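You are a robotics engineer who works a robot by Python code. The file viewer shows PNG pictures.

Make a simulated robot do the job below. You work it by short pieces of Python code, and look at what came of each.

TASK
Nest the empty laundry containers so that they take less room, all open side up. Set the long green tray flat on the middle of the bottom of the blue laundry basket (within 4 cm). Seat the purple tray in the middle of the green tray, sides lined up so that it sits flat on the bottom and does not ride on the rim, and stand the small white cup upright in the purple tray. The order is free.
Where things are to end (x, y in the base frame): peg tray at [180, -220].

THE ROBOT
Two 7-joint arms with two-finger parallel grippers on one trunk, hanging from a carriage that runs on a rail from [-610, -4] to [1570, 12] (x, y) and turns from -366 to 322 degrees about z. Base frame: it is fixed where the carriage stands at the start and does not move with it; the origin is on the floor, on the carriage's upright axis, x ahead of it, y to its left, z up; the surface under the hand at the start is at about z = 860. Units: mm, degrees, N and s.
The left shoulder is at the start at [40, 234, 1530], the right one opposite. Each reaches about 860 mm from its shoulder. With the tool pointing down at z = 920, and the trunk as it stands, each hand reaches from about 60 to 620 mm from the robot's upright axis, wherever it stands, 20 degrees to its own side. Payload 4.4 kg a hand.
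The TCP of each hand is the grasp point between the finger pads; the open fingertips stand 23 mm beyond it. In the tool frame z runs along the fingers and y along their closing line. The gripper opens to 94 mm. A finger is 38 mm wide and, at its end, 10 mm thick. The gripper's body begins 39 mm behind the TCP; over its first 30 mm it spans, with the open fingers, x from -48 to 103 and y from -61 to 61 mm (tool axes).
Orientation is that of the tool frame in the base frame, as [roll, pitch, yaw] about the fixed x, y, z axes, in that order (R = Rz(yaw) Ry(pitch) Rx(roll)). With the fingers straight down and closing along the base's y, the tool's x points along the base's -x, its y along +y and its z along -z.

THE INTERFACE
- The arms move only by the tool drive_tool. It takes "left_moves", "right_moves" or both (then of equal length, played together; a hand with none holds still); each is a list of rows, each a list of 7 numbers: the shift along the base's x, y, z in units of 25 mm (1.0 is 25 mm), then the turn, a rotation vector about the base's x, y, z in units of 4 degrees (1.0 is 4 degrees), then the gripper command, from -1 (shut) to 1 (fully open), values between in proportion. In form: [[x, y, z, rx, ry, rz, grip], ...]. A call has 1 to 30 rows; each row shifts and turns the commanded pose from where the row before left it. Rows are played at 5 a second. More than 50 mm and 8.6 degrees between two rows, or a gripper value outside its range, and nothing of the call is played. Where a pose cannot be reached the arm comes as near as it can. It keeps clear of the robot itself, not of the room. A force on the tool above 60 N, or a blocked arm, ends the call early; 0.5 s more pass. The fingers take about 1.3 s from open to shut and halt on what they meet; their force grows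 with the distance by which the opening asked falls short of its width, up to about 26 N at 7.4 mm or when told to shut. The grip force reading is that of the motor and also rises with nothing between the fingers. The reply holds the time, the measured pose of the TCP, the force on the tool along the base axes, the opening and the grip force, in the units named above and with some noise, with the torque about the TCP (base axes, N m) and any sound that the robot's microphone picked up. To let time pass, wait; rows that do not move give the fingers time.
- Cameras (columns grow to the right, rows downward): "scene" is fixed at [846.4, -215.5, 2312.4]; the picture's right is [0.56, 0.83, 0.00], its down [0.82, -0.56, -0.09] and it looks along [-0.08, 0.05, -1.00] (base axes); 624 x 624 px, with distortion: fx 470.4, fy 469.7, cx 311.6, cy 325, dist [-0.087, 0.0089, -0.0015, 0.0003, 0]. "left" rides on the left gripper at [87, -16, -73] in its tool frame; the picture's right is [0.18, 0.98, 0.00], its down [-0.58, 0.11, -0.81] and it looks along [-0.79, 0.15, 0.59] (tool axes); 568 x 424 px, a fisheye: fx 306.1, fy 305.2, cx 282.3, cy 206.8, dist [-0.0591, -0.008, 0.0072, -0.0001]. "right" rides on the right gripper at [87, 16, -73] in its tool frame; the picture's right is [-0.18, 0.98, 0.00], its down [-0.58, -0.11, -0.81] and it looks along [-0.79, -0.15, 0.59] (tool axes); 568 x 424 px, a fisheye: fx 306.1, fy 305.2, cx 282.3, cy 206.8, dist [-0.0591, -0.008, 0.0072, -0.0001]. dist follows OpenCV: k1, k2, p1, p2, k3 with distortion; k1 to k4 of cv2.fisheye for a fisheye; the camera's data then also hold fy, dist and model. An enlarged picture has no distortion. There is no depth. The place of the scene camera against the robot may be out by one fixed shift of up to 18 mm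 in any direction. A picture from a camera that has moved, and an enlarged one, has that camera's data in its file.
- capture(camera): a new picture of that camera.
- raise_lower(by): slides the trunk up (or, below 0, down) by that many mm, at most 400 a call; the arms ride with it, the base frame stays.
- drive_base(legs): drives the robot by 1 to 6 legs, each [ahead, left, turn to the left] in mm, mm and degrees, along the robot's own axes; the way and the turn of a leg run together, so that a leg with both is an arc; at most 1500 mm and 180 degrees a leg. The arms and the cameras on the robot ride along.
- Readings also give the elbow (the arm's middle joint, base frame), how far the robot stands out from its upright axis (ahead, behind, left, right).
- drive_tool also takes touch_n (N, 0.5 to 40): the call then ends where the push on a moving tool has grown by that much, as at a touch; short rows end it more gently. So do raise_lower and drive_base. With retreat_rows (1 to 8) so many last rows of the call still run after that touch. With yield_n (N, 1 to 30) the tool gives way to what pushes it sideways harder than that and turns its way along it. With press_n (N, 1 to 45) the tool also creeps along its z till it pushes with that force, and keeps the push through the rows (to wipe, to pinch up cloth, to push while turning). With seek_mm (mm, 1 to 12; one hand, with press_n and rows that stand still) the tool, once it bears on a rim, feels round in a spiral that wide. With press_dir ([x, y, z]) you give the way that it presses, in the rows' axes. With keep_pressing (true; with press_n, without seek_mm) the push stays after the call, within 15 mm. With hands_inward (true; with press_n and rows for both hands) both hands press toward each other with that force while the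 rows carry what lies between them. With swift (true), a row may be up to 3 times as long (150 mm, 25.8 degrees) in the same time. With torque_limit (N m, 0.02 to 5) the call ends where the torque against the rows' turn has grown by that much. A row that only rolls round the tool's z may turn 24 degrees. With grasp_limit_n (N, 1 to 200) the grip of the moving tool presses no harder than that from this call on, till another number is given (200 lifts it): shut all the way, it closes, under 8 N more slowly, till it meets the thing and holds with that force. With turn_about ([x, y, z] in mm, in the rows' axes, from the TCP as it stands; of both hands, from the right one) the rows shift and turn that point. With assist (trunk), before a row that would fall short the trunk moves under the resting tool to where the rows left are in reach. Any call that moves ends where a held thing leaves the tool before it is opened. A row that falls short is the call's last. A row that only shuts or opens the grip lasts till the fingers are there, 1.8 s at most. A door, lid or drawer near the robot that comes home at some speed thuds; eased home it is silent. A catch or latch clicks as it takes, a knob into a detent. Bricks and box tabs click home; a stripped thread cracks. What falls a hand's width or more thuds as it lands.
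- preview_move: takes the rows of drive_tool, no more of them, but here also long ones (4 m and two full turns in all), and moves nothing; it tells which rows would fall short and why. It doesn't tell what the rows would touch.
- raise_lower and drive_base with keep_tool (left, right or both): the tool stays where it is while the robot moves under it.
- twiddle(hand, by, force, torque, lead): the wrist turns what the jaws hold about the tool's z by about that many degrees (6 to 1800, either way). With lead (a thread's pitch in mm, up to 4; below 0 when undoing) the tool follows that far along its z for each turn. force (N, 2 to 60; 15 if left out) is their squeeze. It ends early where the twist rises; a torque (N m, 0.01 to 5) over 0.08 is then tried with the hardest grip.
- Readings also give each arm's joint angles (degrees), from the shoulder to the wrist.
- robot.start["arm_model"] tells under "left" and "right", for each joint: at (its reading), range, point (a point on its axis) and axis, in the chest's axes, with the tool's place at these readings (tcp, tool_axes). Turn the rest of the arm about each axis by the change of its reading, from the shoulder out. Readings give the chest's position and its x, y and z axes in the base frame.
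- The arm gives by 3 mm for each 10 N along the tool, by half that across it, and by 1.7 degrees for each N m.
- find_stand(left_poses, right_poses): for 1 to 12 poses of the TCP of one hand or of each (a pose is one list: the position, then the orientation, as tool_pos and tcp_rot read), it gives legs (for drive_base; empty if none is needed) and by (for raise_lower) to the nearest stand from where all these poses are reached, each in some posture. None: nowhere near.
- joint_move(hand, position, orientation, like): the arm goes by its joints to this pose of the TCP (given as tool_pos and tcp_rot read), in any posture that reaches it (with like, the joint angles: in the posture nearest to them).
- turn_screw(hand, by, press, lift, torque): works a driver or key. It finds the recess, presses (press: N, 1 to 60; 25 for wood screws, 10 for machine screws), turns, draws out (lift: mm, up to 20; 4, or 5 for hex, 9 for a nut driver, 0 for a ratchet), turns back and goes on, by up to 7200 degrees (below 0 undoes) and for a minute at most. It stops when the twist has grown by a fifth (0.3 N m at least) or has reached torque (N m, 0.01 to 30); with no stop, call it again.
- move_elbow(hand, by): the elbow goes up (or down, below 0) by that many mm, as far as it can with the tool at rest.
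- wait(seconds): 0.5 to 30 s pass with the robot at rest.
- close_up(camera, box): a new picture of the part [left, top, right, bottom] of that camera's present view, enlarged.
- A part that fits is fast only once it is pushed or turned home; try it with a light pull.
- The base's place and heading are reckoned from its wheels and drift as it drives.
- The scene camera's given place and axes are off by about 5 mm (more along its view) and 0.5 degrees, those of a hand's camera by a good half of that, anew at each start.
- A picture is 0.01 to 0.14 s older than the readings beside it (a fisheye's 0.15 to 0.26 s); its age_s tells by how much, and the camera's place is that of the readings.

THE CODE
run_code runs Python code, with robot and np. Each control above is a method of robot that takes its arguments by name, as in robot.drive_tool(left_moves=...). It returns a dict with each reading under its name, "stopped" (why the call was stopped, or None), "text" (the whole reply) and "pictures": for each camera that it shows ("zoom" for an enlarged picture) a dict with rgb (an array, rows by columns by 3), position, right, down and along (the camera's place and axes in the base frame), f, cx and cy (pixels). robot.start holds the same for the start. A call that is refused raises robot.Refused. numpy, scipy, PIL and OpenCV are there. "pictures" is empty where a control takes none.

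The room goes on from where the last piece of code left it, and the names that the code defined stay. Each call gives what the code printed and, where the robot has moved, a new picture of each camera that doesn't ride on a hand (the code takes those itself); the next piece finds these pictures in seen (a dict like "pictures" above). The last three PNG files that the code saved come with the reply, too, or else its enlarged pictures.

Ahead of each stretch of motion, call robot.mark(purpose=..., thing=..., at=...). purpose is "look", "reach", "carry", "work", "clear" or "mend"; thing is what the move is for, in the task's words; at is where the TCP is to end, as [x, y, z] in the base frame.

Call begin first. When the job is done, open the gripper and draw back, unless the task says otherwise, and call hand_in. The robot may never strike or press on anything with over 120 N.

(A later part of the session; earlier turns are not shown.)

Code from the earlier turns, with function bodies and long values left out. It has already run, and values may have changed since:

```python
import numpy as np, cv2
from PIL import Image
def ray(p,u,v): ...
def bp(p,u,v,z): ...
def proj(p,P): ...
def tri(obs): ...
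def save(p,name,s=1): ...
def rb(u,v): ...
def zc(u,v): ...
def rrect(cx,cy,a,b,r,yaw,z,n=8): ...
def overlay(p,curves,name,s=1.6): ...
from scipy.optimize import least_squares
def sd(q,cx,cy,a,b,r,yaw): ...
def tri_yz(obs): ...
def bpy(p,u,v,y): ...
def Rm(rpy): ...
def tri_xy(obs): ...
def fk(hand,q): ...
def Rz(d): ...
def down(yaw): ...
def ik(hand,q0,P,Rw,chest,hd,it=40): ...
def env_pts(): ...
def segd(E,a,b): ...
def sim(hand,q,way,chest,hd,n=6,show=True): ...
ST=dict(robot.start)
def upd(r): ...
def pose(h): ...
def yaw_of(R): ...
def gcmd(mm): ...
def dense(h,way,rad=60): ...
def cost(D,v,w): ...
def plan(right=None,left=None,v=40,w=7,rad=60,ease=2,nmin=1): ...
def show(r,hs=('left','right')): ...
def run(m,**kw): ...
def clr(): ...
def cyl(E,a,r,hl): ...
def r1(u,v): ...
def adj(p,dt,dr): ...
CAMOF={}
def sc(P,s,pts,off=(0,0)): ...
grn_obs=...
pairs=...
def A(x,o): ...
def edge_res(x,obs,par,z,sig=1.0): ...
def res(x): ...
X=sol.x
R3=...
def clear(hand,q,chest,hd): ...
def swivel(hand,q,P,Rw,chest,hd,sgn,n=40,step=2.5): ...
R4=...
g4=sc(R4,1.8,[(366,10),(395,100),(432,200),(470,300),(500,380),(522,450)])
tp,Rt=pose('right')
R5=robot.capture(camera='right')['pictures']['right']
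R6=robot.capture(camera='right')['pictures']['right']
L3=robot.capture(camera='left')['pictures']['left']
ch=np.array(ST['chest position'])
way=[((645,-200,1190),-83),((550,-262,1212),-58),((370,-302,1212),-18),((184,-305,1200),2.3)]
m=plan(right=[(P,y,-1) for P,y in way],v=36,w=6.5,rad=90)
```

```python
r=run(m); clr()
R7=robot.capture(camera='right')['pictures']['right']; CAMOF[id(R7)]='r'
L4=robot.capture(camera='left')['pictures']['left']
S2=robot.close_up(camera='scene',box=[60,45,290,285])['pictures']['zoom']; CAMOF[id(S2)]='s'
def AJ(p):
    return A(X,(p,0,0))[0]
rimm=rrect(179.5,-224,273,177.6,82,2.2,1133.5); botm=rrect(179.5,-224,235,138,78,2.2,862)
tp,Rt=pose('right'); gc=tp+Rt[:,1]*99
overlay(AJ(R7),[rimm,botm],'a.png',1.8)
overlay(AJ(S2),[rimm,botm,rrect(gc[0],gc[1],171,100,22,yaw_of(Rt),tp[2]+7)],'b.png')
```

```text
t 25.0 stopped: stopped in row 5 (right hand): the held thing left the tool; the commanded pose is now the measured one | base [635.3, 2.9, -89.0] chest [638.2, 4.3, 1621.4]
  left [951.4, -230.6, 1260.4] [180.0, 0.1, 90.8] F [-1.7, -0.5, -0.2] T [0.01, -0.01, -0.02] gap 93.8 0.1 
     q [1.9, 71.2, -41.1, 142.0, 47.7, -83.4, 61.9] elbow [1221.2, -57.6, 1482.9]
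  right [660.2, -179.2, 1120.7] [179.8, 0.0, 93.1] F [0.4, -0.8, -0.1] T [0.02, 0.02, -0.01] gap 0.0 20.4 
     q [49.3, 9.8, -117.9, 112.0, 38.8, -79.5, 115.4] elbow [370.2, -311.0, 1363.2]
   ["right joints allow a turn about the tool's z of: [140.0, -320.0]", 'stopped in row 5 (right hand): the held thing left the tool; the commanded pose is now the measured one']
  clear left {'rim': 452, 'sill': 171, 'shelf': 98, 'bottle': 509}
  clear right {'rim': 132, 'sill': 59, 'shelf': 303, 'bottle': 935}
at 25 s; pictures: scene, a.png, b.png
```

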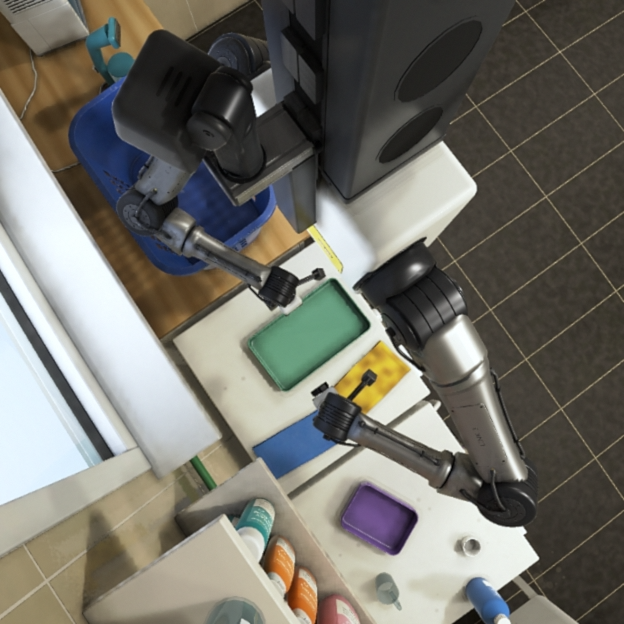

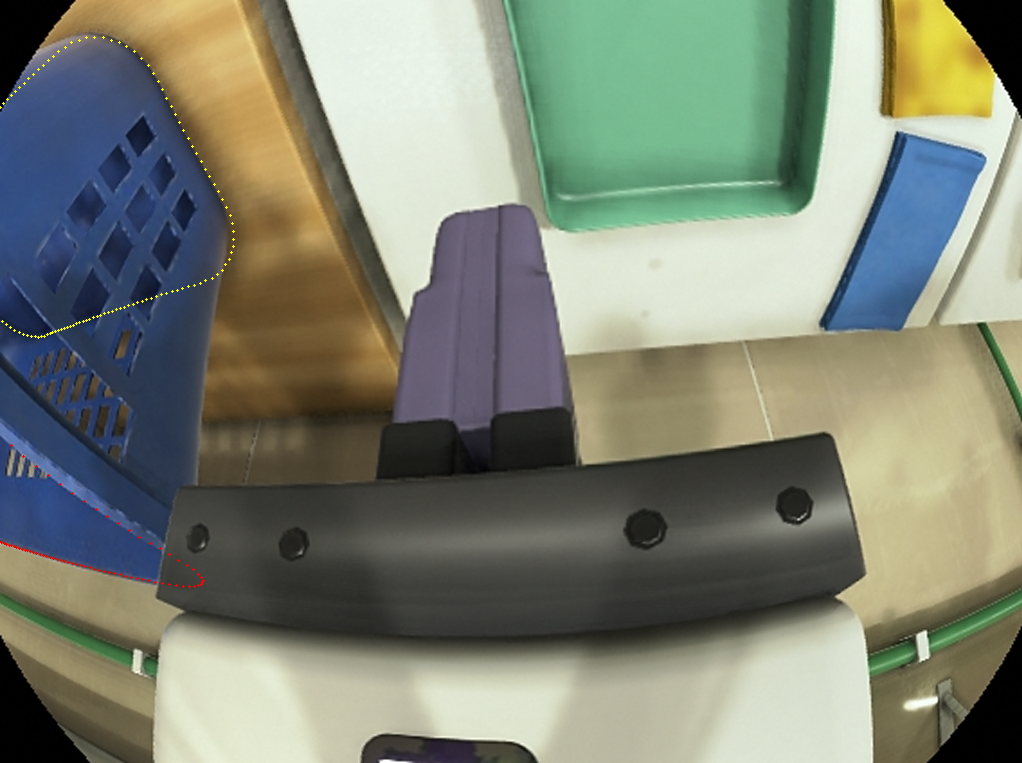

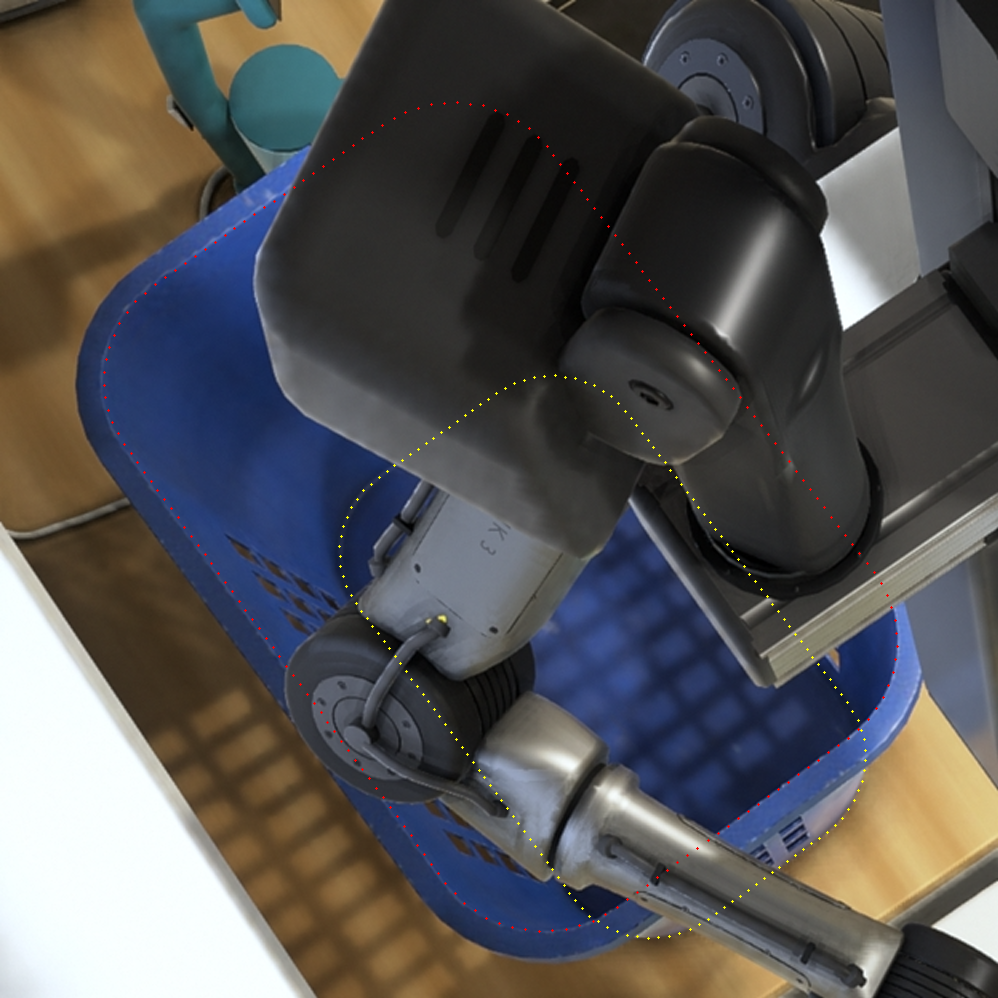

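```python
print(r['text']); print(np.array(m['right_moves'][:6]).round(2).tolist())
ZG2=robot.close_up(camera='scene',box=[240,268,390,418])['pictures']['zoom']; CAMOF[id(ZG2)]='s'
R8=robot.capture(camera='right')['pictures']['right']; CAMOF[id(R8)]='r'
L5=robot.capture(camera='left')['pictures']['left']; CAMOF[id(L5)]='l'
save(ZG2,'a.png',1.6); save(R8,'b.png',1.8); save(L5,'c.png',1.8)
```

```text
clock: 25.0
left_tool_pos: [951.4, -230.6, 1260.4]
left_tcp_rot: [180.0, 0.1, 90.8]
left_ft_force: [-1.7, -0.5, -0.2]
left_wrist_torque: [0.01, -0.01, -0.02]
left_finger_gap: 93.8
left_gripper_force: 0.1
left_joint angles: [1.9, 71.2, -41.1, 142.0, 47.7, -83.4, 61.9]
left_elbow: [1221.2, -57.6, 1482.9]
right_tool_pos: [660.2, -179.2, 1120.7]
right_tcp_rot: [179.8, 0.0, 93.1]
right_ft_force: [0.4, -0.8, -0.1]
right_wrist_torque: [0.02, 0.02, -0.01]
right_finger_gap: 0.0
right_gripper_force: 20.4
right_joint angles: [49.3, 9.8, -117.9, 112.0, 38.8, -79.5, 115.4]
right_elbow: [370.2, -311.0, 1363.2]
right joints allow a turn about the tool's z of: [140.0, -320.0]
trunk travel left (down, up): [-757.0, 13.0]
robot x, y, heading: [635.3, 2.9, -89.0]
stands out: [398.0, 94.0, 658.0, 345.0]
chest position: [638.2, 4.3, 1621.4]
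chest axes: [[0.0134, -0.9999, 0.0005], [0.9999, 0.0134, 0.0001], [-0.0001, 0.0005, 1.0]]
stopped in row 5 (right hand): the held thing left the tool; the commanded pose is now the measured one
[[-0.08, -0.14, 0.45, 0.0, -0.0, 0.17, -1.0], [-0.17, -0.27, 0.89, 0.0, -0.0, 0.35, -1.0], [-0.25, -0.41, 1.34, 0.0, -0.01, 0.52, -1.0], [-0.3, -0.44, 1.32, 0.0, -0.01, 0.61, -1.0], [-0.52, -0.55, 1.2, 0.0, -0.0, 0.95, -1.0], [-0.83, -0.68, 0.91, 0.0, -0.0, 1.42, -1.0]]
at 25 s; pictures: a.png, b.png, c.png
```

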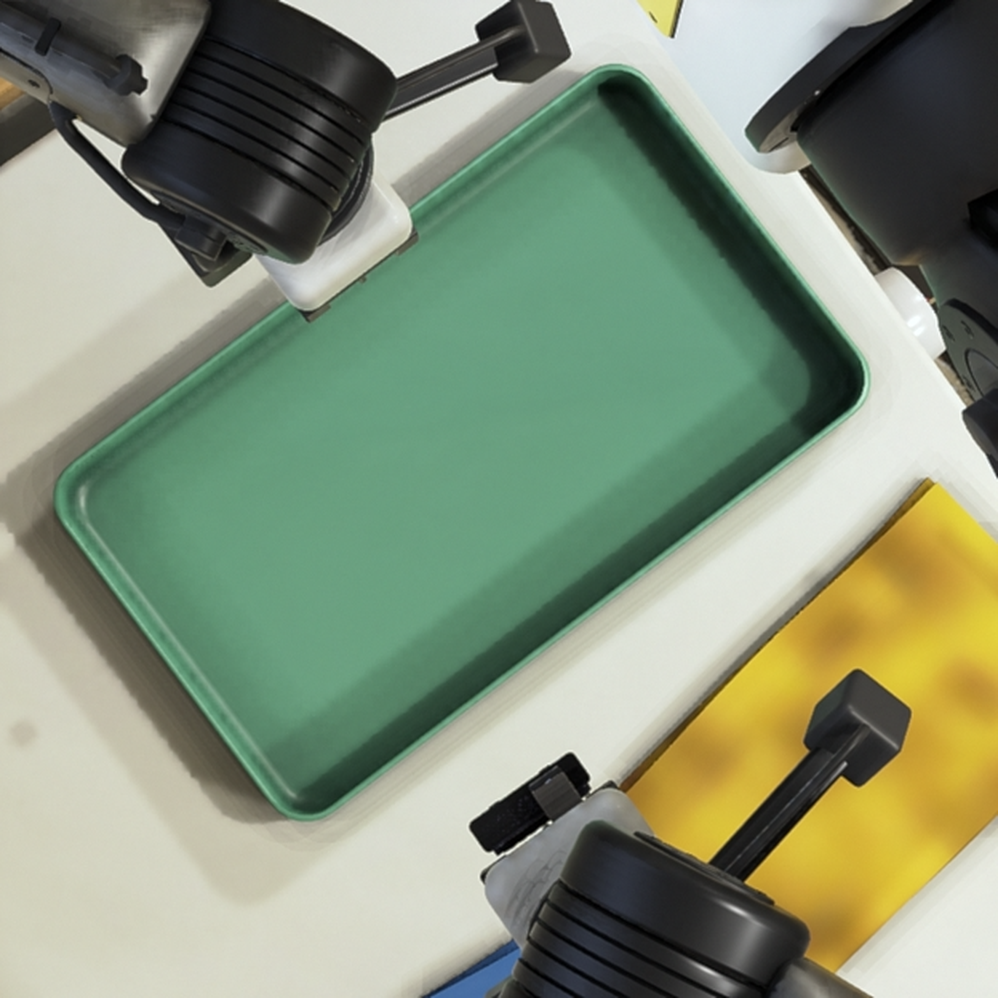

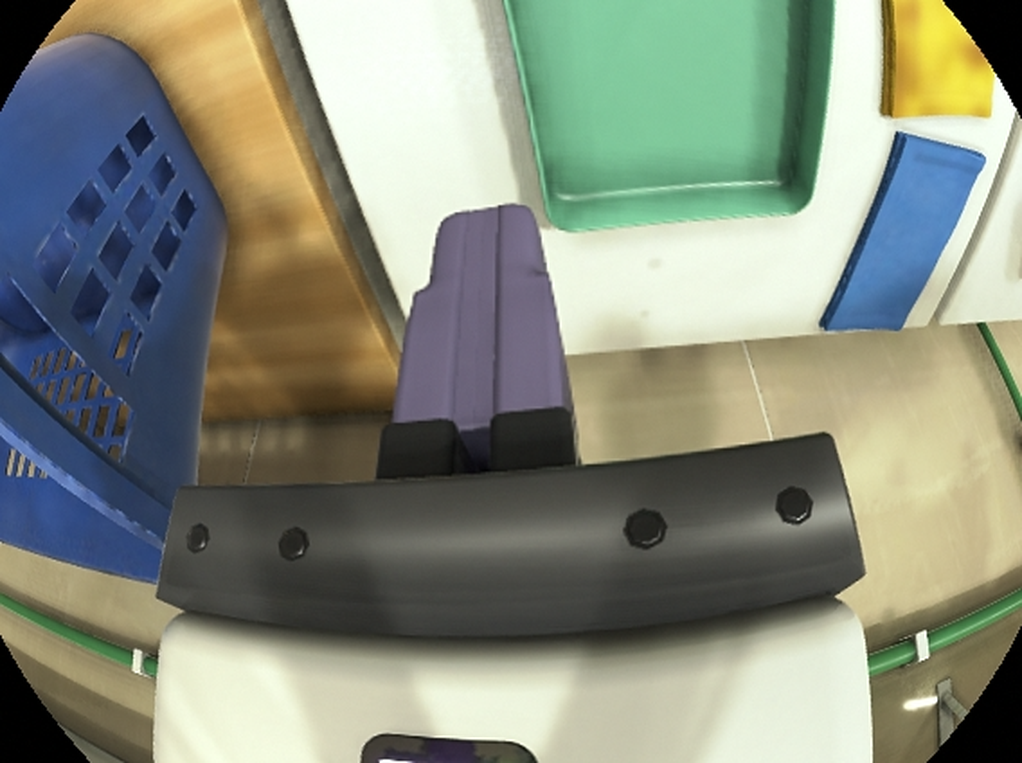

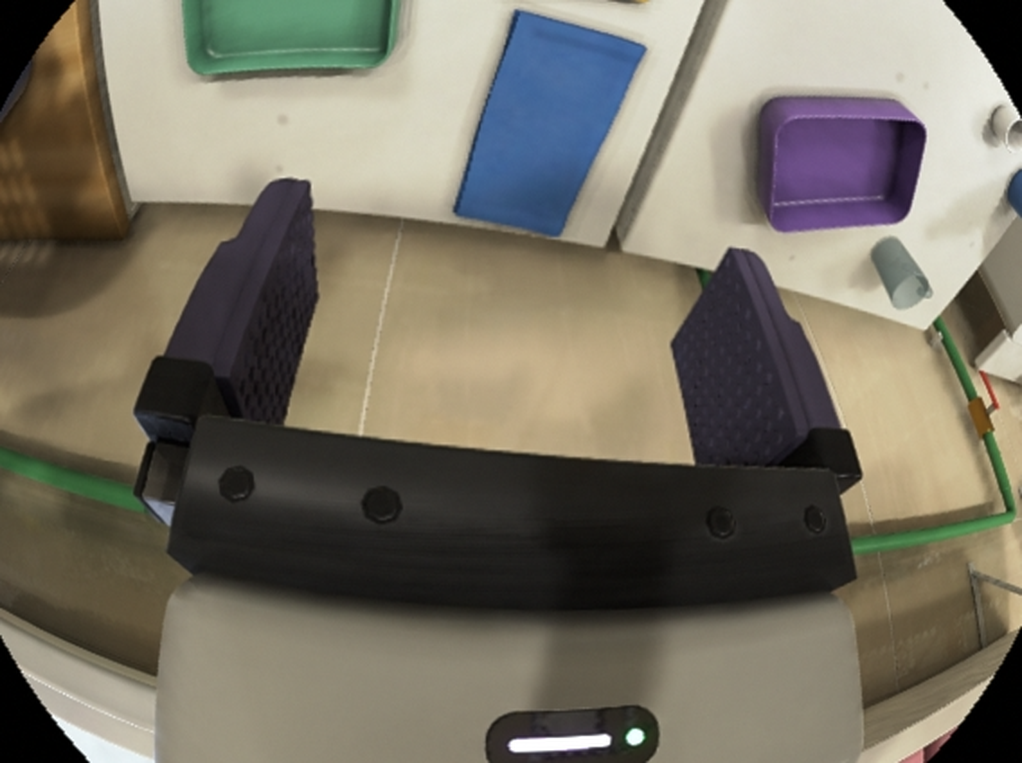

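```python
g8=sc(R8,1.8,[(505,10),(524,100),(541,190),(552,220),(568,231),(640,226),(720,220),(790,214),(808,200),(820,160),(830,80),(834,10)])
gs=sc(ZG2,1.6,[(56,497),(70,466),(170,392),(270,317),(450,186),(580,80),(612,65),(645,78),(740,195),(840,325),(869,380),(855,411),(700,532),(520,671),(335,808),(300,821),(272,805),(170,672),(70,540)])
for nm,ob in (('hand',g8),('scene',gs)):
  for z in (890,893,896):
    Q=np.array([bp(*A(X,o),z) for o in ob])
    s=least_squares(lambda x:sd(Q,x[0],x[1],171 if nm=='hand' else x[4],x[2],22,x[3]),[765,-170,100,90,171])
    print(nm,z,s.x,round(np.abs(s.fun).max(),2),'wall mid',s.x[:2]+(s.x[2]-1.5)*np.array([-np.sin(np.radians(s.x[3])),np.cos(np.radians(s.x[3]))]))
Q=np.array([bp(*A(X,o),893) for o in grn_obs[:14]]); s=least_squares(lambda x:sd(Q,x[0],x[1],x[4],x[2],22,x[3]),[765,-170,100,90,171]); print('scene before',s.x,s.x[:2]+(s.x[2]-1.5)*np.array([-np.sin(np.radians(s.x[3])),np.cos(np.radians(s.x[3]))]))
ch=np.array(ST['chest position'])
qq=sim('right',ST['right_joint angles'],[((660,-179,1121),-87),((662,-170,965),-88),((662,-170,886),-88)],ch,-89.2,n=8)
```

```text
hand 890 [ 760.3 -171.2  101.    92.2  171. ] 1.52 wall mid [ 660.9 -175.1]
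hand 893 [ 759.3 -168.8  100.    92.2  171. ] 1.46 wall mid [ 660.9 -172.6]
hand 896 [ 758.4 -166.4   99.    92.2  171. ] 1.41 wall mid [ 660.9 -170.2]
scene 890 [ 761.2 -171.9  100.3   92.6  172.3] 2.04 wall mid [ 662.5 -176.3]
scene 893 [ 761.4 -172.   100.1   92.6  171.9] 2.04 wall mid [ 662.9 -176.4]
scene 896 [ 761.6 -172.    99.9   92.6  171.6] 2.04 wall mid [ 663.3 -176.5]
scene before [ 782.4 -137.9  102.9   85.3  171.9] [ 681.3 -129.6]
(662, -170, 965) -88 err 0.0 [  37.    5. -123.   81.   33.  -60.  109.] elbow [ 404. -250. 1311.] {'rim': 53, 'sill': 67, 'shelf': 311, 'bottle': 930}
(662, -170, 886) -88 err 0.0 [  29.   -1. -124.   58.   34.  -48.  102.] elbow [ 442. -206. 1287.] {'rim': 25, 'sill': 129, 'shelf': 388, 'bottle': 930}
at 25 s; pictures: none, as the robot has not moved
```

```python
robot.mark(purpose='mend',thing='long green tray',at=[662,-174,886])
m=plan(right=[((661.5,-176,1030),-87.4,gcmd(42)),((662.5,-174,925),-87.7,gcmd(40))],v=32)
r=run(m); clr()
R9=robot.capture(camera='right')['pictures']['right']; CAMOF[id(R9)]='r'
overlay(AJ(R9),[rrect(760.5,-171,171,100,22,92.3,893)],'a.png',1.8)
```

```text
t 27.5 stopped: None | base [635.2, 2.9, -89.0] chest [638.0, 4.6, 1621.3]
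  left [951.0, -230.5, 1260.0] [180.0, 0.1, 90.8] F [-0.2, -0.2, -0.6] T [-0.02, -0.03, -0.04] gap 93.8 0.0 
     q [1.9, 71.2, -41.1, 141.9, 47.7, -83.5, 61.9] elbow [1221.2, -57.6, 1482.9]
  right [660.3, -175.1, 924.7] [-180.0, -0.2, 92.4] F [0.2, 0.2, -0.1] T [-0.01, 0.03, -0.01] gap 40.3 0.0 
     q [33.3, 2.6, -122.3, 70.9, 33.2, -54.5, 104.0] elbow [416.0, -227.0, 1296.6]
   ["right joints allow a turn about the tool's z of: [130.0, -290.0]"]
  clear left {'rim': 453, 'sill': 171, 'shelf': 98, 'bottle': 509}
  clear right {'rim': 35, 'sill': 144, 'shelf': 405, 'bottle': 931}
at 28 s; pictures: scene, a.png
```

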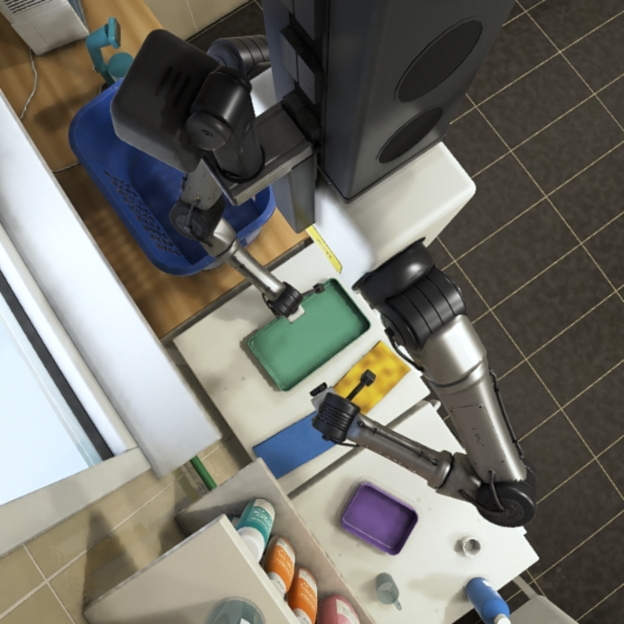

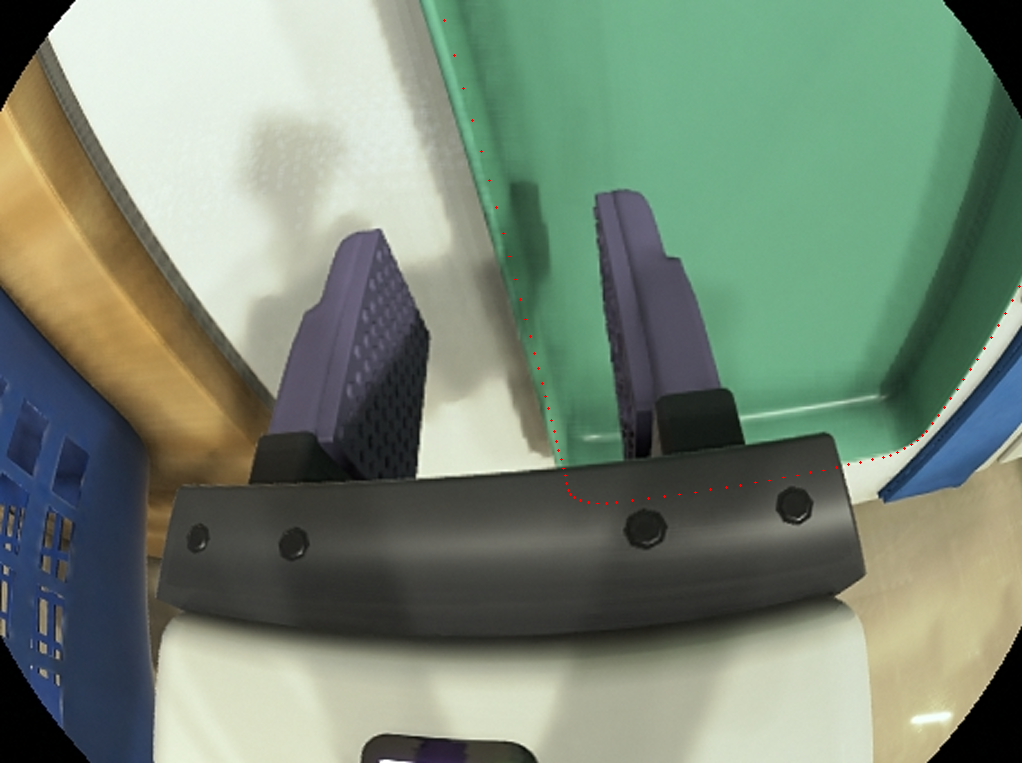

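```python
m=plan(right=[((660.3,-174.5,883),-87.6,gcmd(26))],v=12,ease=1)
r=run(m,touch_n=5)
dz=0.08 if r['stopped'] else 0
r=run(dict(right_moves=[[0,0,dz,0,0,0,-1],[0,0,0,0,0,0,-1],[0,0,0,0,0,0,-1]])); clr()
R10=robot.capture(camera='right')['pictures']['right']; save(R10,'a.png',1.8)
```

```text
t 30.1 stopped: None | base [635.2, 2.9, -89.0] chest [638.0, 4.6, 1621.7]
  left [951.0, -230.5, 1260.0] [180.0, 0.1, 90.8] F [-0.5, -0.7, 0.7] T [0.01, 0.03, -0.01] gap 93.8 0.0 
     q [1.9, 71.1, -41.1, 141.9, 47.7, -83.5, 61.9] elbow [1221.2, -57.6, 1482.9]
  right [662.0, -173.6, 883.9] [179.8, 0.0, 92.2] F [0.6, 0.6, -0.4] T [-0.01, -0.02, -0.02] gap 26.1 0.0 
     q [28.9, -1.1, -122.8, 57.8, 34.3, -47.2, 100.3] elbow [441.2, -201.9, 1285.1]
   ["right joints allow a turn about the tool's z of: [130.0, -280.0]"]
t 31.3 stopped: None | base [635.2, 2.9, -89.0] chest [638.0, 4.6, 1621.7]
  left [951.0, -230.5, 1260.0] [180.0, 0.1, 90.8] F [-0.3, -0.4, -0.3] T [-0.01, -0.02, 0.03] gap 93.8 0.1 
     q [1.9, 71.1, -41.1, 141.9, 47.7, -83.5, 61.9] elbow [1221.2, -57.6, 1482.9]
  right [661.9, -173.6, 883.9] [179.9, 0.0, 92.2] F [-0.3, 0.7, 1.6] T [-0.41, 0.02, -0.08] gap 2.7 25.9 
     q [28.9, -1.1, -122.8, 57.7, 34.3, -47.3, 100.2] elbow [441.2, -201.9, 1285.1]
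   ["right joints allow a turn about the tool's z of: [130.0, -280.0]"]
  clear left {'rim': 452, 'sill': 171, 'shelf': 98, 'bottle': 509}
  clear right {'rim': 24, 'sill': 172, 'shelf': 435, 'bottle': 931}
at 31 s; pictures: scene, a.png
```

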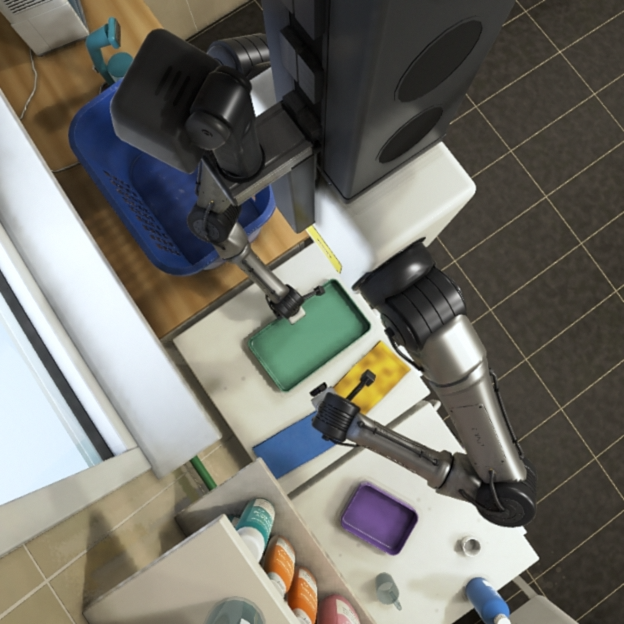

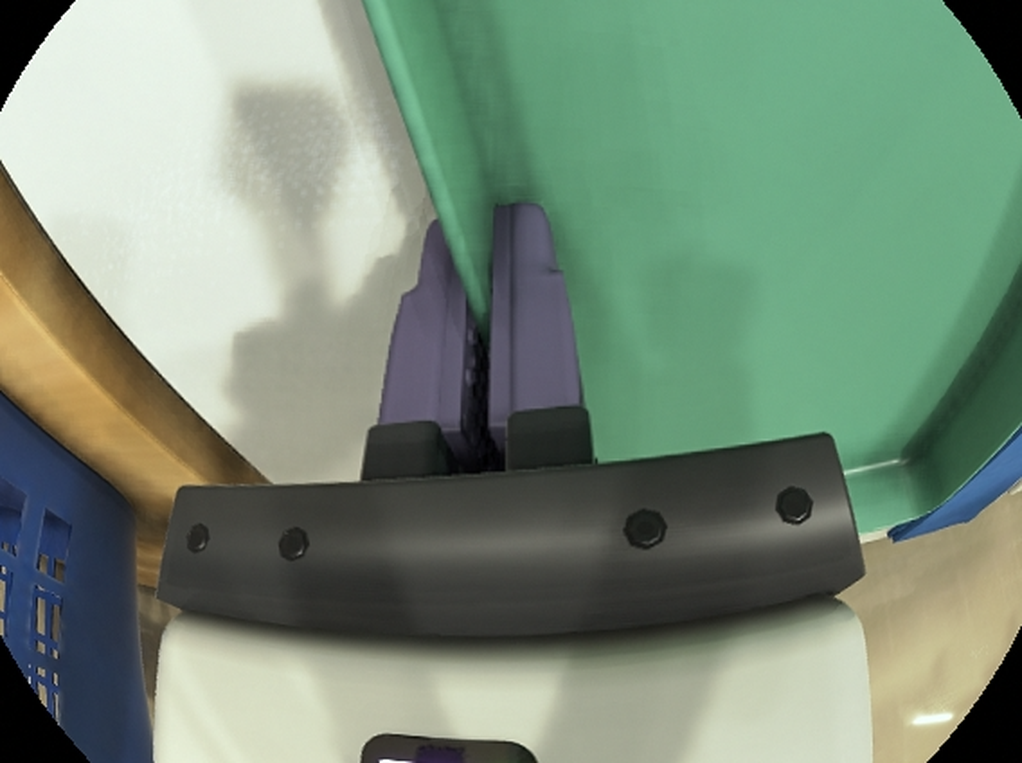

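```python
robot.mark(purpose='carry',thing='long green tray',at=[184,-305,893])
way=[((661,-176,1000),-87.8),((640,-205,1190),-82),((550,-262,1210),-58),((370,-302,1210),-18),((184,-305,1195),2.3)]
m=plan(right=[(P,y,-1) for P,y in way],v=29,w=6.5,rad=90,ease=3)
pv=robot.preview_move(**m)['text'] if len(m['right_moves'])<=30 else 'long'
print(len(m['right_moves']),pv)
if pv.startswith('every'):
    r=run(m); clr()
    R7=robot.capture(camera='right')['pictures']['right']; CAMOF[id(R7)]='r'
    S2=robot.close_up(camera='scene',box=[60,45,290,285])['pictures']['zoom']; CAMOF[id(S2)]='s'
    tp,Rt=pose('right'); gc=tp+Rt[:,1]*99
    overlay(AJ(R7),[rimm,botm],'a.png',1.8)
    overlay(AJ(S2),[rimm,botm,rrect(gc[0],gc[1],171,100,22,yaw_of(Rt),tp[2]+9)],'b.png')
```

```text
30 every row is in reach
t 37.8 stopped: None | base [635.2, 2.9, -89.0] chest [636.9, 4.6, 1621.0]
  left [951.2, -230.4, 1260.1] [180.0, 0.1, 90.8] F [-0.3, -0.1, -0.1] T [0.0, -0.03, 0.02] gap 93.8 0.1 
     q [1.9, 71.1, -41.2, 141.8, 47.6, -83.4, 61.8] elbow [1221.2, -57.6, 1482.9]
  right [184.8, -304.2, 1193.5] [179.9, 0.2, -177.8] F [0.5, 0.5, -1.0] T [-0.13, -0.02, 0.01] gap 2.7 26.1 
     q [72.8, 81.5, -120.9, 114.0, 63.3, -48.8, -47.9] elbow [38.1, -117.7, 1585.6]
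   ["right joints allow a turn about the tool's z of: [220.0, -120.0]"]
  clear left {'rim': 451, 'sill': 170, 'shelf': 98, 'bottle': 510}
  clear right {'rim': 91, 'sill': 71, 'shelf': 614, 'bottle': 1308}
at 38 s; pictures: scene, a.png, b.png
```

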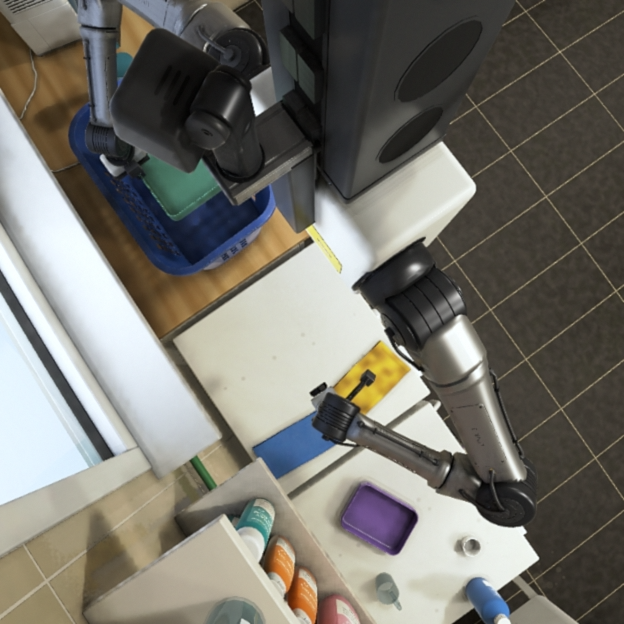

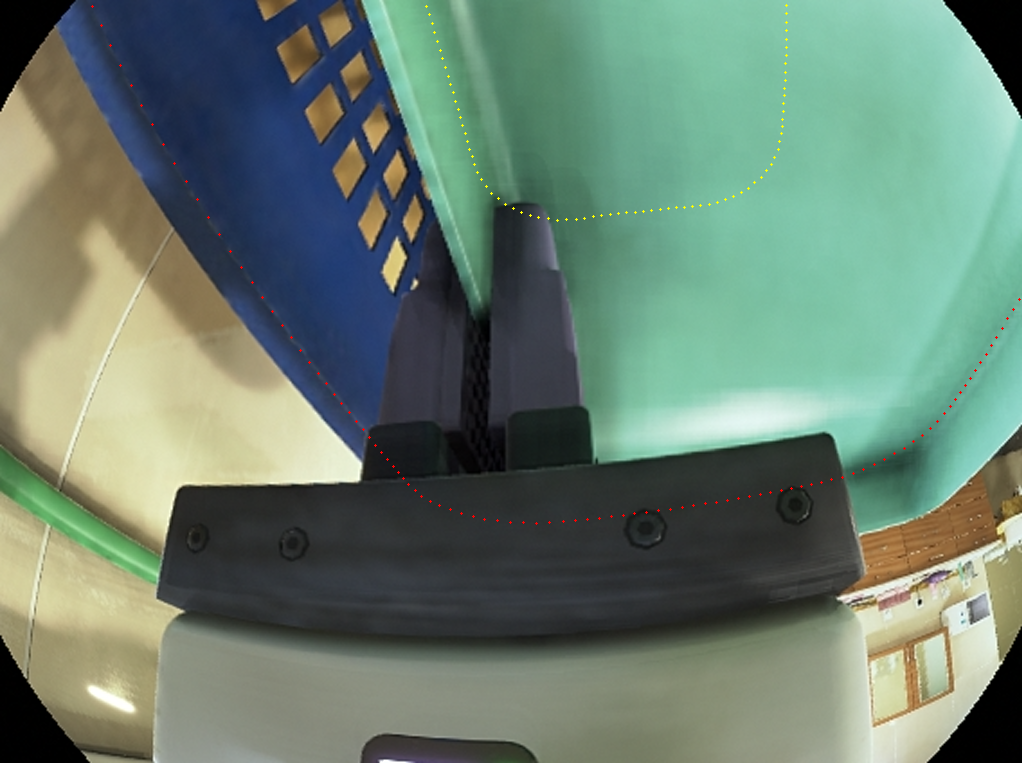

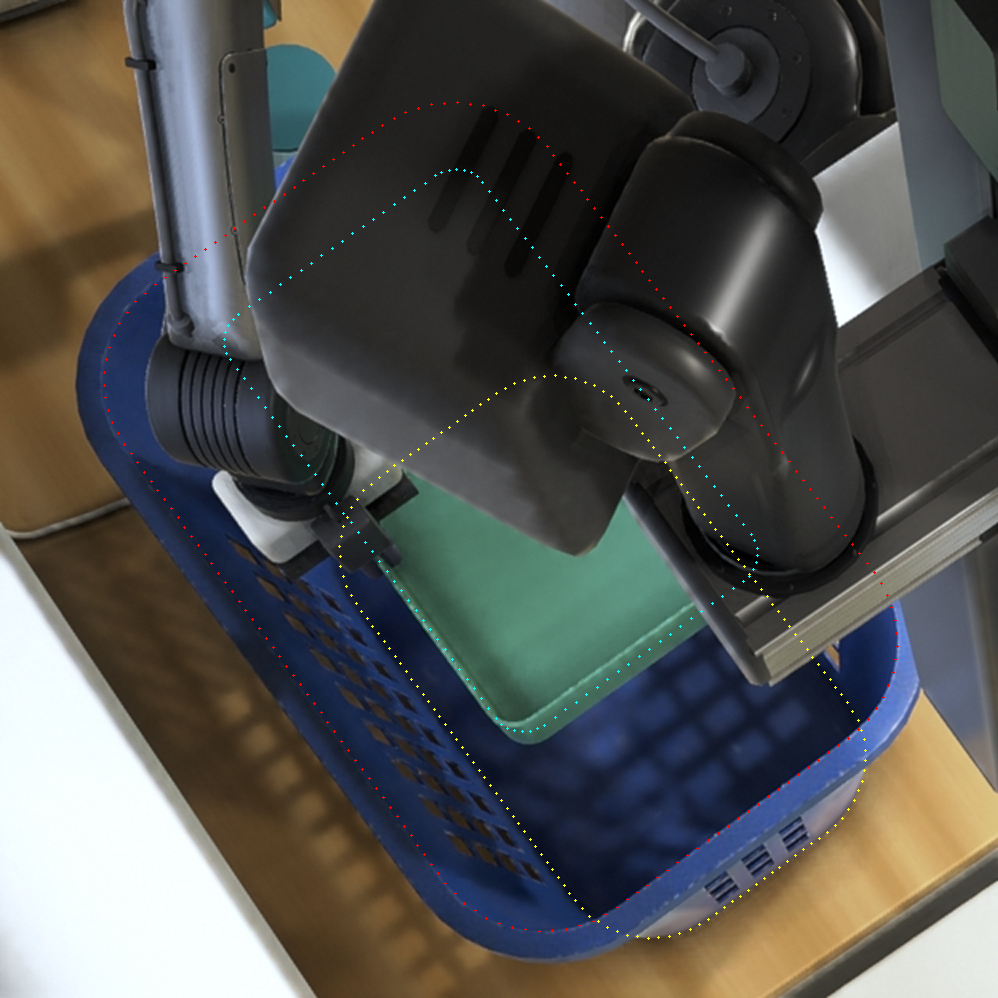

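```python
H=[tri([A(X,o) for o in pairs[k]])[0] for k in (10,11,12)]
print(H)
save(R7['rgb'][0:200,0:300],'b.png',3.4)
overlay(AJ(R7),[np.array(H)],'a.png',3)
Image.open('a.png').crop((0,0,900,620)).save('a.png')
ch=np.array(ST['chest position'])
qq=sim('right',ST['right_joint angles'],[((184,-305,1195),2.3),((184,-306,1050),2.3),((184,-306,960),2.3),((184,-306,885),2.3)],ch,-89.2,n=8)
print(robot.preview_move(right_moves=[[0,-0.05,-3.1,0,0,0,-1]]*4)['text'])
print(proj(AJ(R7),H)*3.4)
```

```text
[array([ 331.8, -359.9,  903.8]), array([ 331.9, -367. ,  943.3]), array([ 332. , -373.5,  983.4])]
(184, -306, 1050) 2.3 err 0.0 [  57.   63. -124.   91.   58.  -30.  -40.] elbow [  83. -195. 1502.] {'rim': 31, 'sill': 72, 'shelf': 615, 'bottle': 1308}
(184, -306, 960) 2.3 err 0.0 [  48.   50. -126.   71.   67.  -19.  -44.] elbow [ 133. -221. 1434.] {'rim': 31, 'sill': 124, 'shelf': 615, 'bottle': 1308}
(184, -306, 885) 2.3 err 0.0 [  35.   39. -118.   45.  100.  -16.  -80.] elbow [ 193. -207. 1359.] {'rim': 33, 'sill': 134, 'shelf': 615, 'bottle': 1308}
every row is in reach
[[875.9 342.6]
 [852.8 401. ]
 [828.1 470.2]]
at 38 s; pictures: scene, b.png, a.png
```

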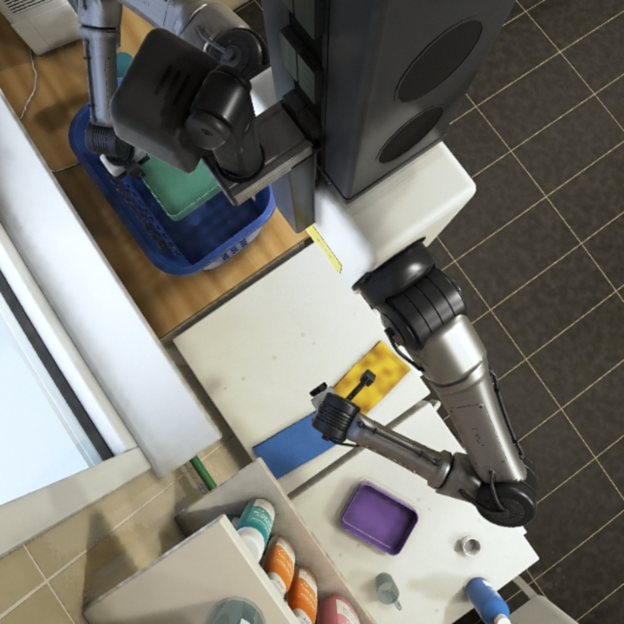

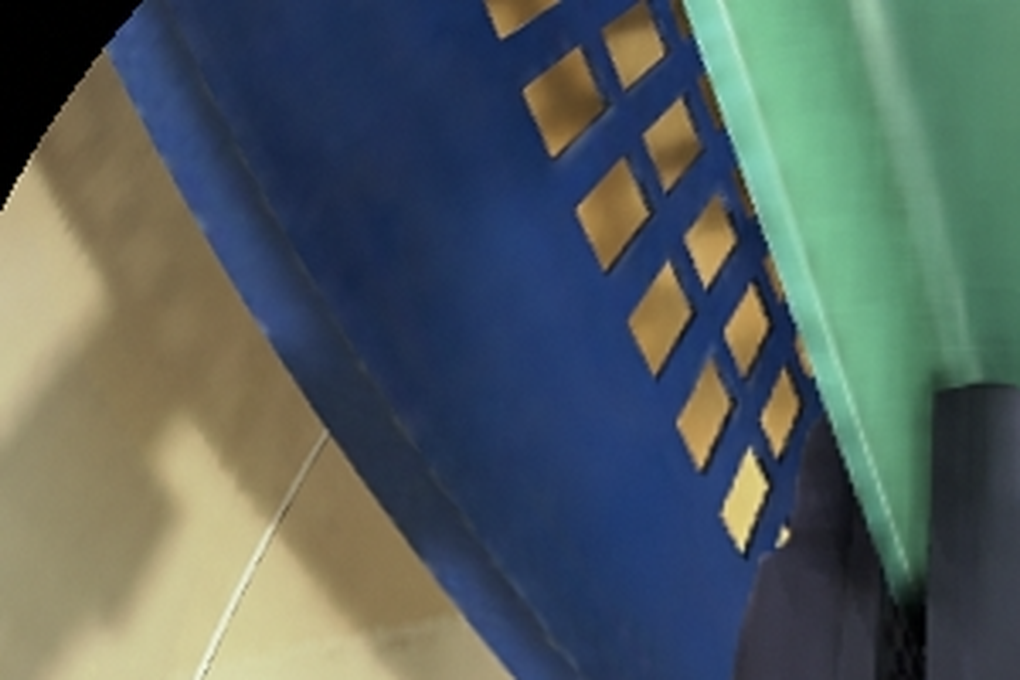

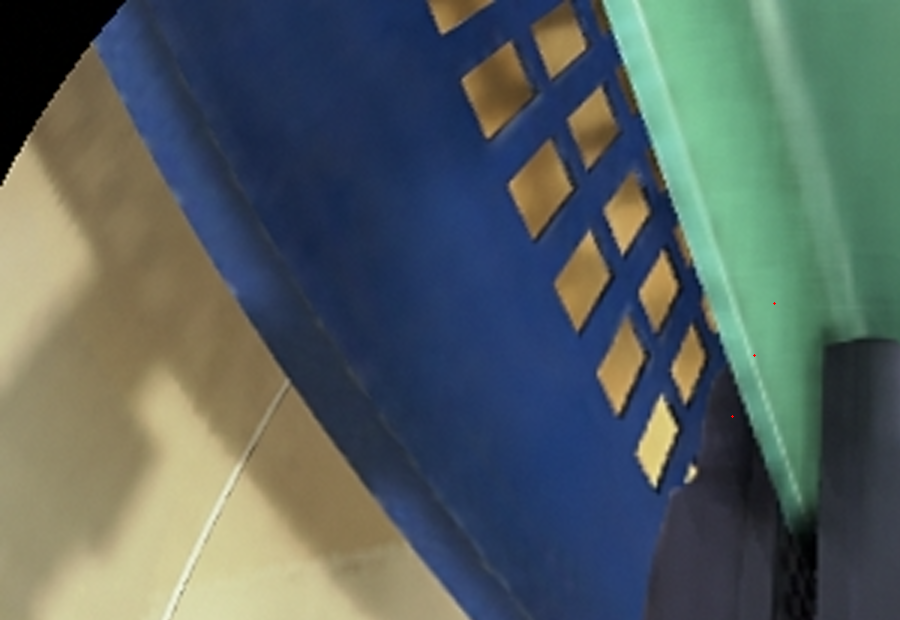

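```python
print([bp(*A(X,o),z) for o,z in zip(sc(R7,3.4,[(770,487),(745,555)]),(1023,1053))])
Q=np.array([bp(*A(X,o),1133.5) for o in sc(R7,3.4,[(205,75),(300,265),(400,420),(500,570)])]); print(Q,sd(Q,179.5,-224,273,177.6,82,2.2))
m=plan(right=[((185,-305.5,925),2.3,-1)],v=27,ease=3)
r=run(m); clr()
R11=robot.capture(camera='right')['pictures']['right']; CAMOF[id(R11)]='r'
S3=robot.close_up(camera='scene',box=[100,130,260,290])['pictures']['zoom']; CAMOF[id(S3)]='s'
tp,Rt=pose('right'); gc=tp+Rt[:,1]*99
overlay(AJ(R11),[rimm,botm],'a.png',1.8)
overlay(AJ(S3),[rimm,botm,rrect(gc[0],gc[1],171,100,22,yaw_of(Rt),tp[2]+9)],'b.png')
```

```text
[array([ 301.8, -382. , 1023. ]), array([ 301.3, -386. , 1053. ])]
[[  98.8 -404.5 1133.5]
 [ 139.8 -404.2 1133.5]
 [ 176.5 -401.8 1133.5]
 [ 217.3 -400.6 1133.5]] [-0.3  0.9 -0.1  0.3]
t 40.9 stopped: None | base [635.2, 2.9, -89.0] chest [636.6, 4.4, 1620.2]
  left [951.0, -230.4, 1260.1] [180.0, 0.1, 90.8] F [0.1, -0.3, -0.4] T [0.0, -0.01, 0.01] gap 93.8 0.1 
     q [1.9, 71.2, -41.1, 142.0, 47.8, -83.5, 61.9] elbow [1221.2, -57.6, 1482.9]
  right [183.6, -305.0, 926.2] [180.0, 0.1, -177.4] F [-0.2, 0.0, -1.2] T [-0.1, -0.02, 0.02] gap 2.7 25.6 
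     q [40.7, 46.5, -119.3, 61.2, 77.0, -17.9, -57.4] elbow [154.0, -210.8, 1401.5]
   ["right joints allow a turn about the tool's z of: [250.0, -130.0]"]
  clear left {'rim': 451, 'sill': 170, 'shelf': 98, 'bottle': 510}
  clear right {'rim': 41, 'sill': 146, 'shelf': 614, 'bottle': 1308}
at 41 s; pictures: scene, a.png, b.png
```

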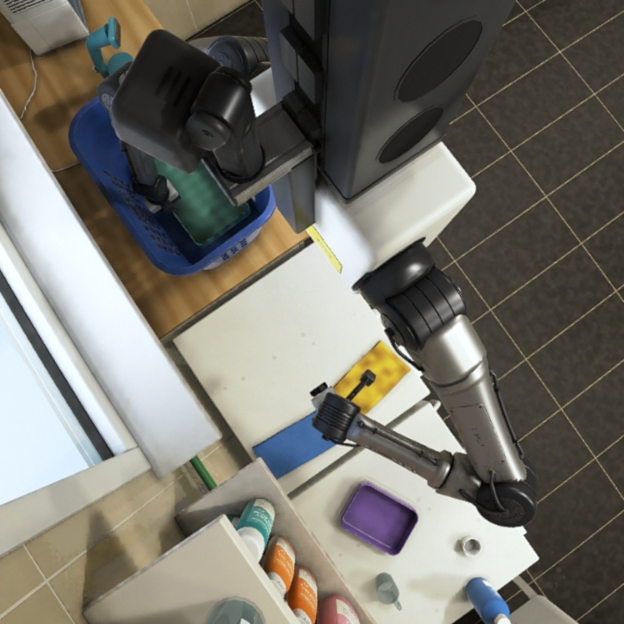

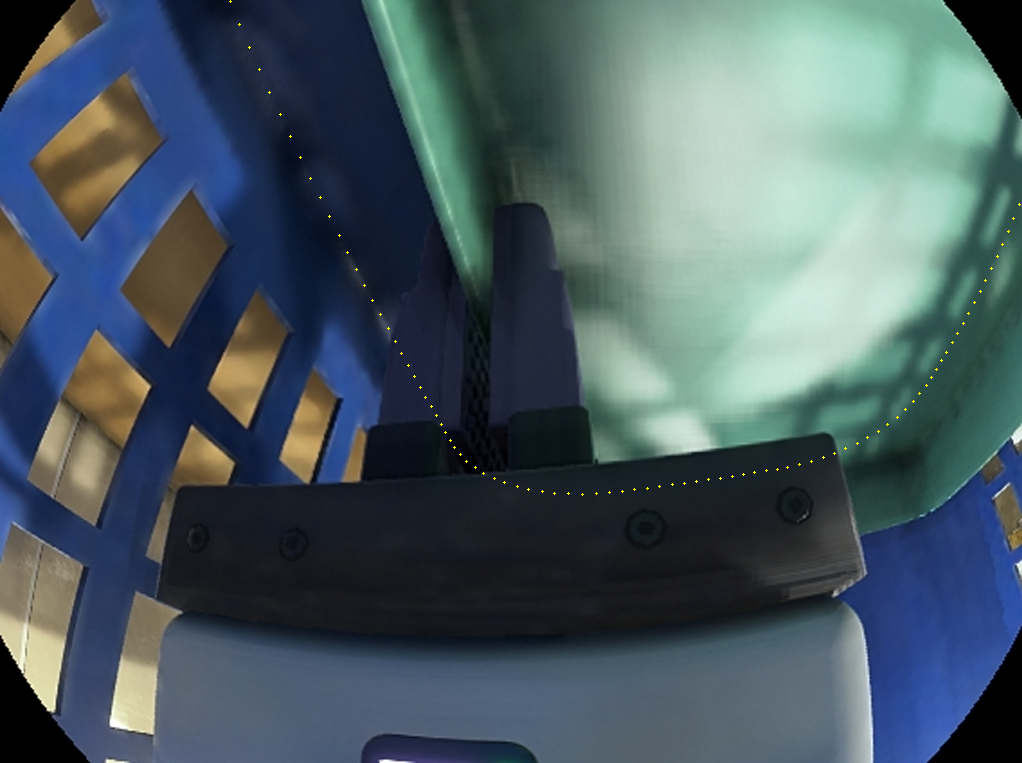

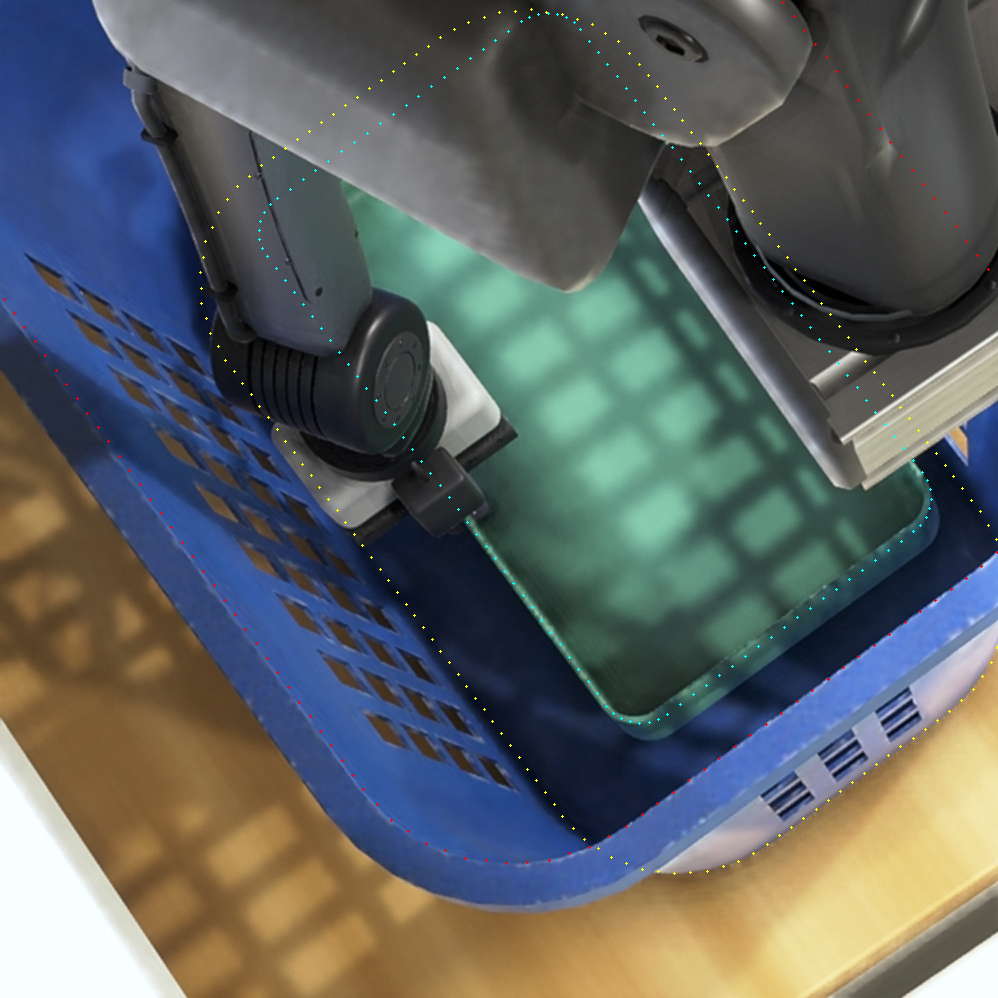

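```python
m=plan(right=[((185,-309,908),2.3,-1),((185,-309,878),2.3,-1)],v=5,ease=0,rad=10)
r=run(m,touch_n=3.5)
R12=robot.capture(camera='right')['pictures']['right']; CAMOF[id(R12)]='r'
overlay(AJ(R12),[botm],'a.png',1.8)
```

```text
t 43.0 stopped: stopped in row 8 (right hand): the force on the tool changed by as much as was asked; the commanded pose now lies on the row's line, as far along as the tool got | base [635.2, 2.9, -89.0] chest [636.6, 4.5, 1620.2]
  left [951.0, -230.4, 1260.0] [180.0, 0.1, 90.8] F [0.1, 0.2, 0.3] T [0.0, 0.0, -0.02] gap 93.8 0.1 
     q [1.9, 71.2, -41.1, 142.0, 47.8, -83.5, 61.9] elbow [1219.3, -55.4, 1477.4]
  right [184.8, -309.8, 896.5] [179.9, 0.0, -177.9] F [0.0, -0.5, -0.4] T [-0.07, 0.0, -0.01] gap 2.7 25.6 
     q [35.9, 41.5, -115.0, 50.7, 89.4, -17.9, -71.3] elbow [180.3, -206.9, 1370.9]
   ["right joints allow a turn about the tool's z of: [240.0, -100.0]", "stopped in row 8 (right hand): the force on the tool changed by as much as was asked; the commanded pose now lies on the row's line, as far along as the tool got"]
at 43 s; pictures: scene, a.png
```

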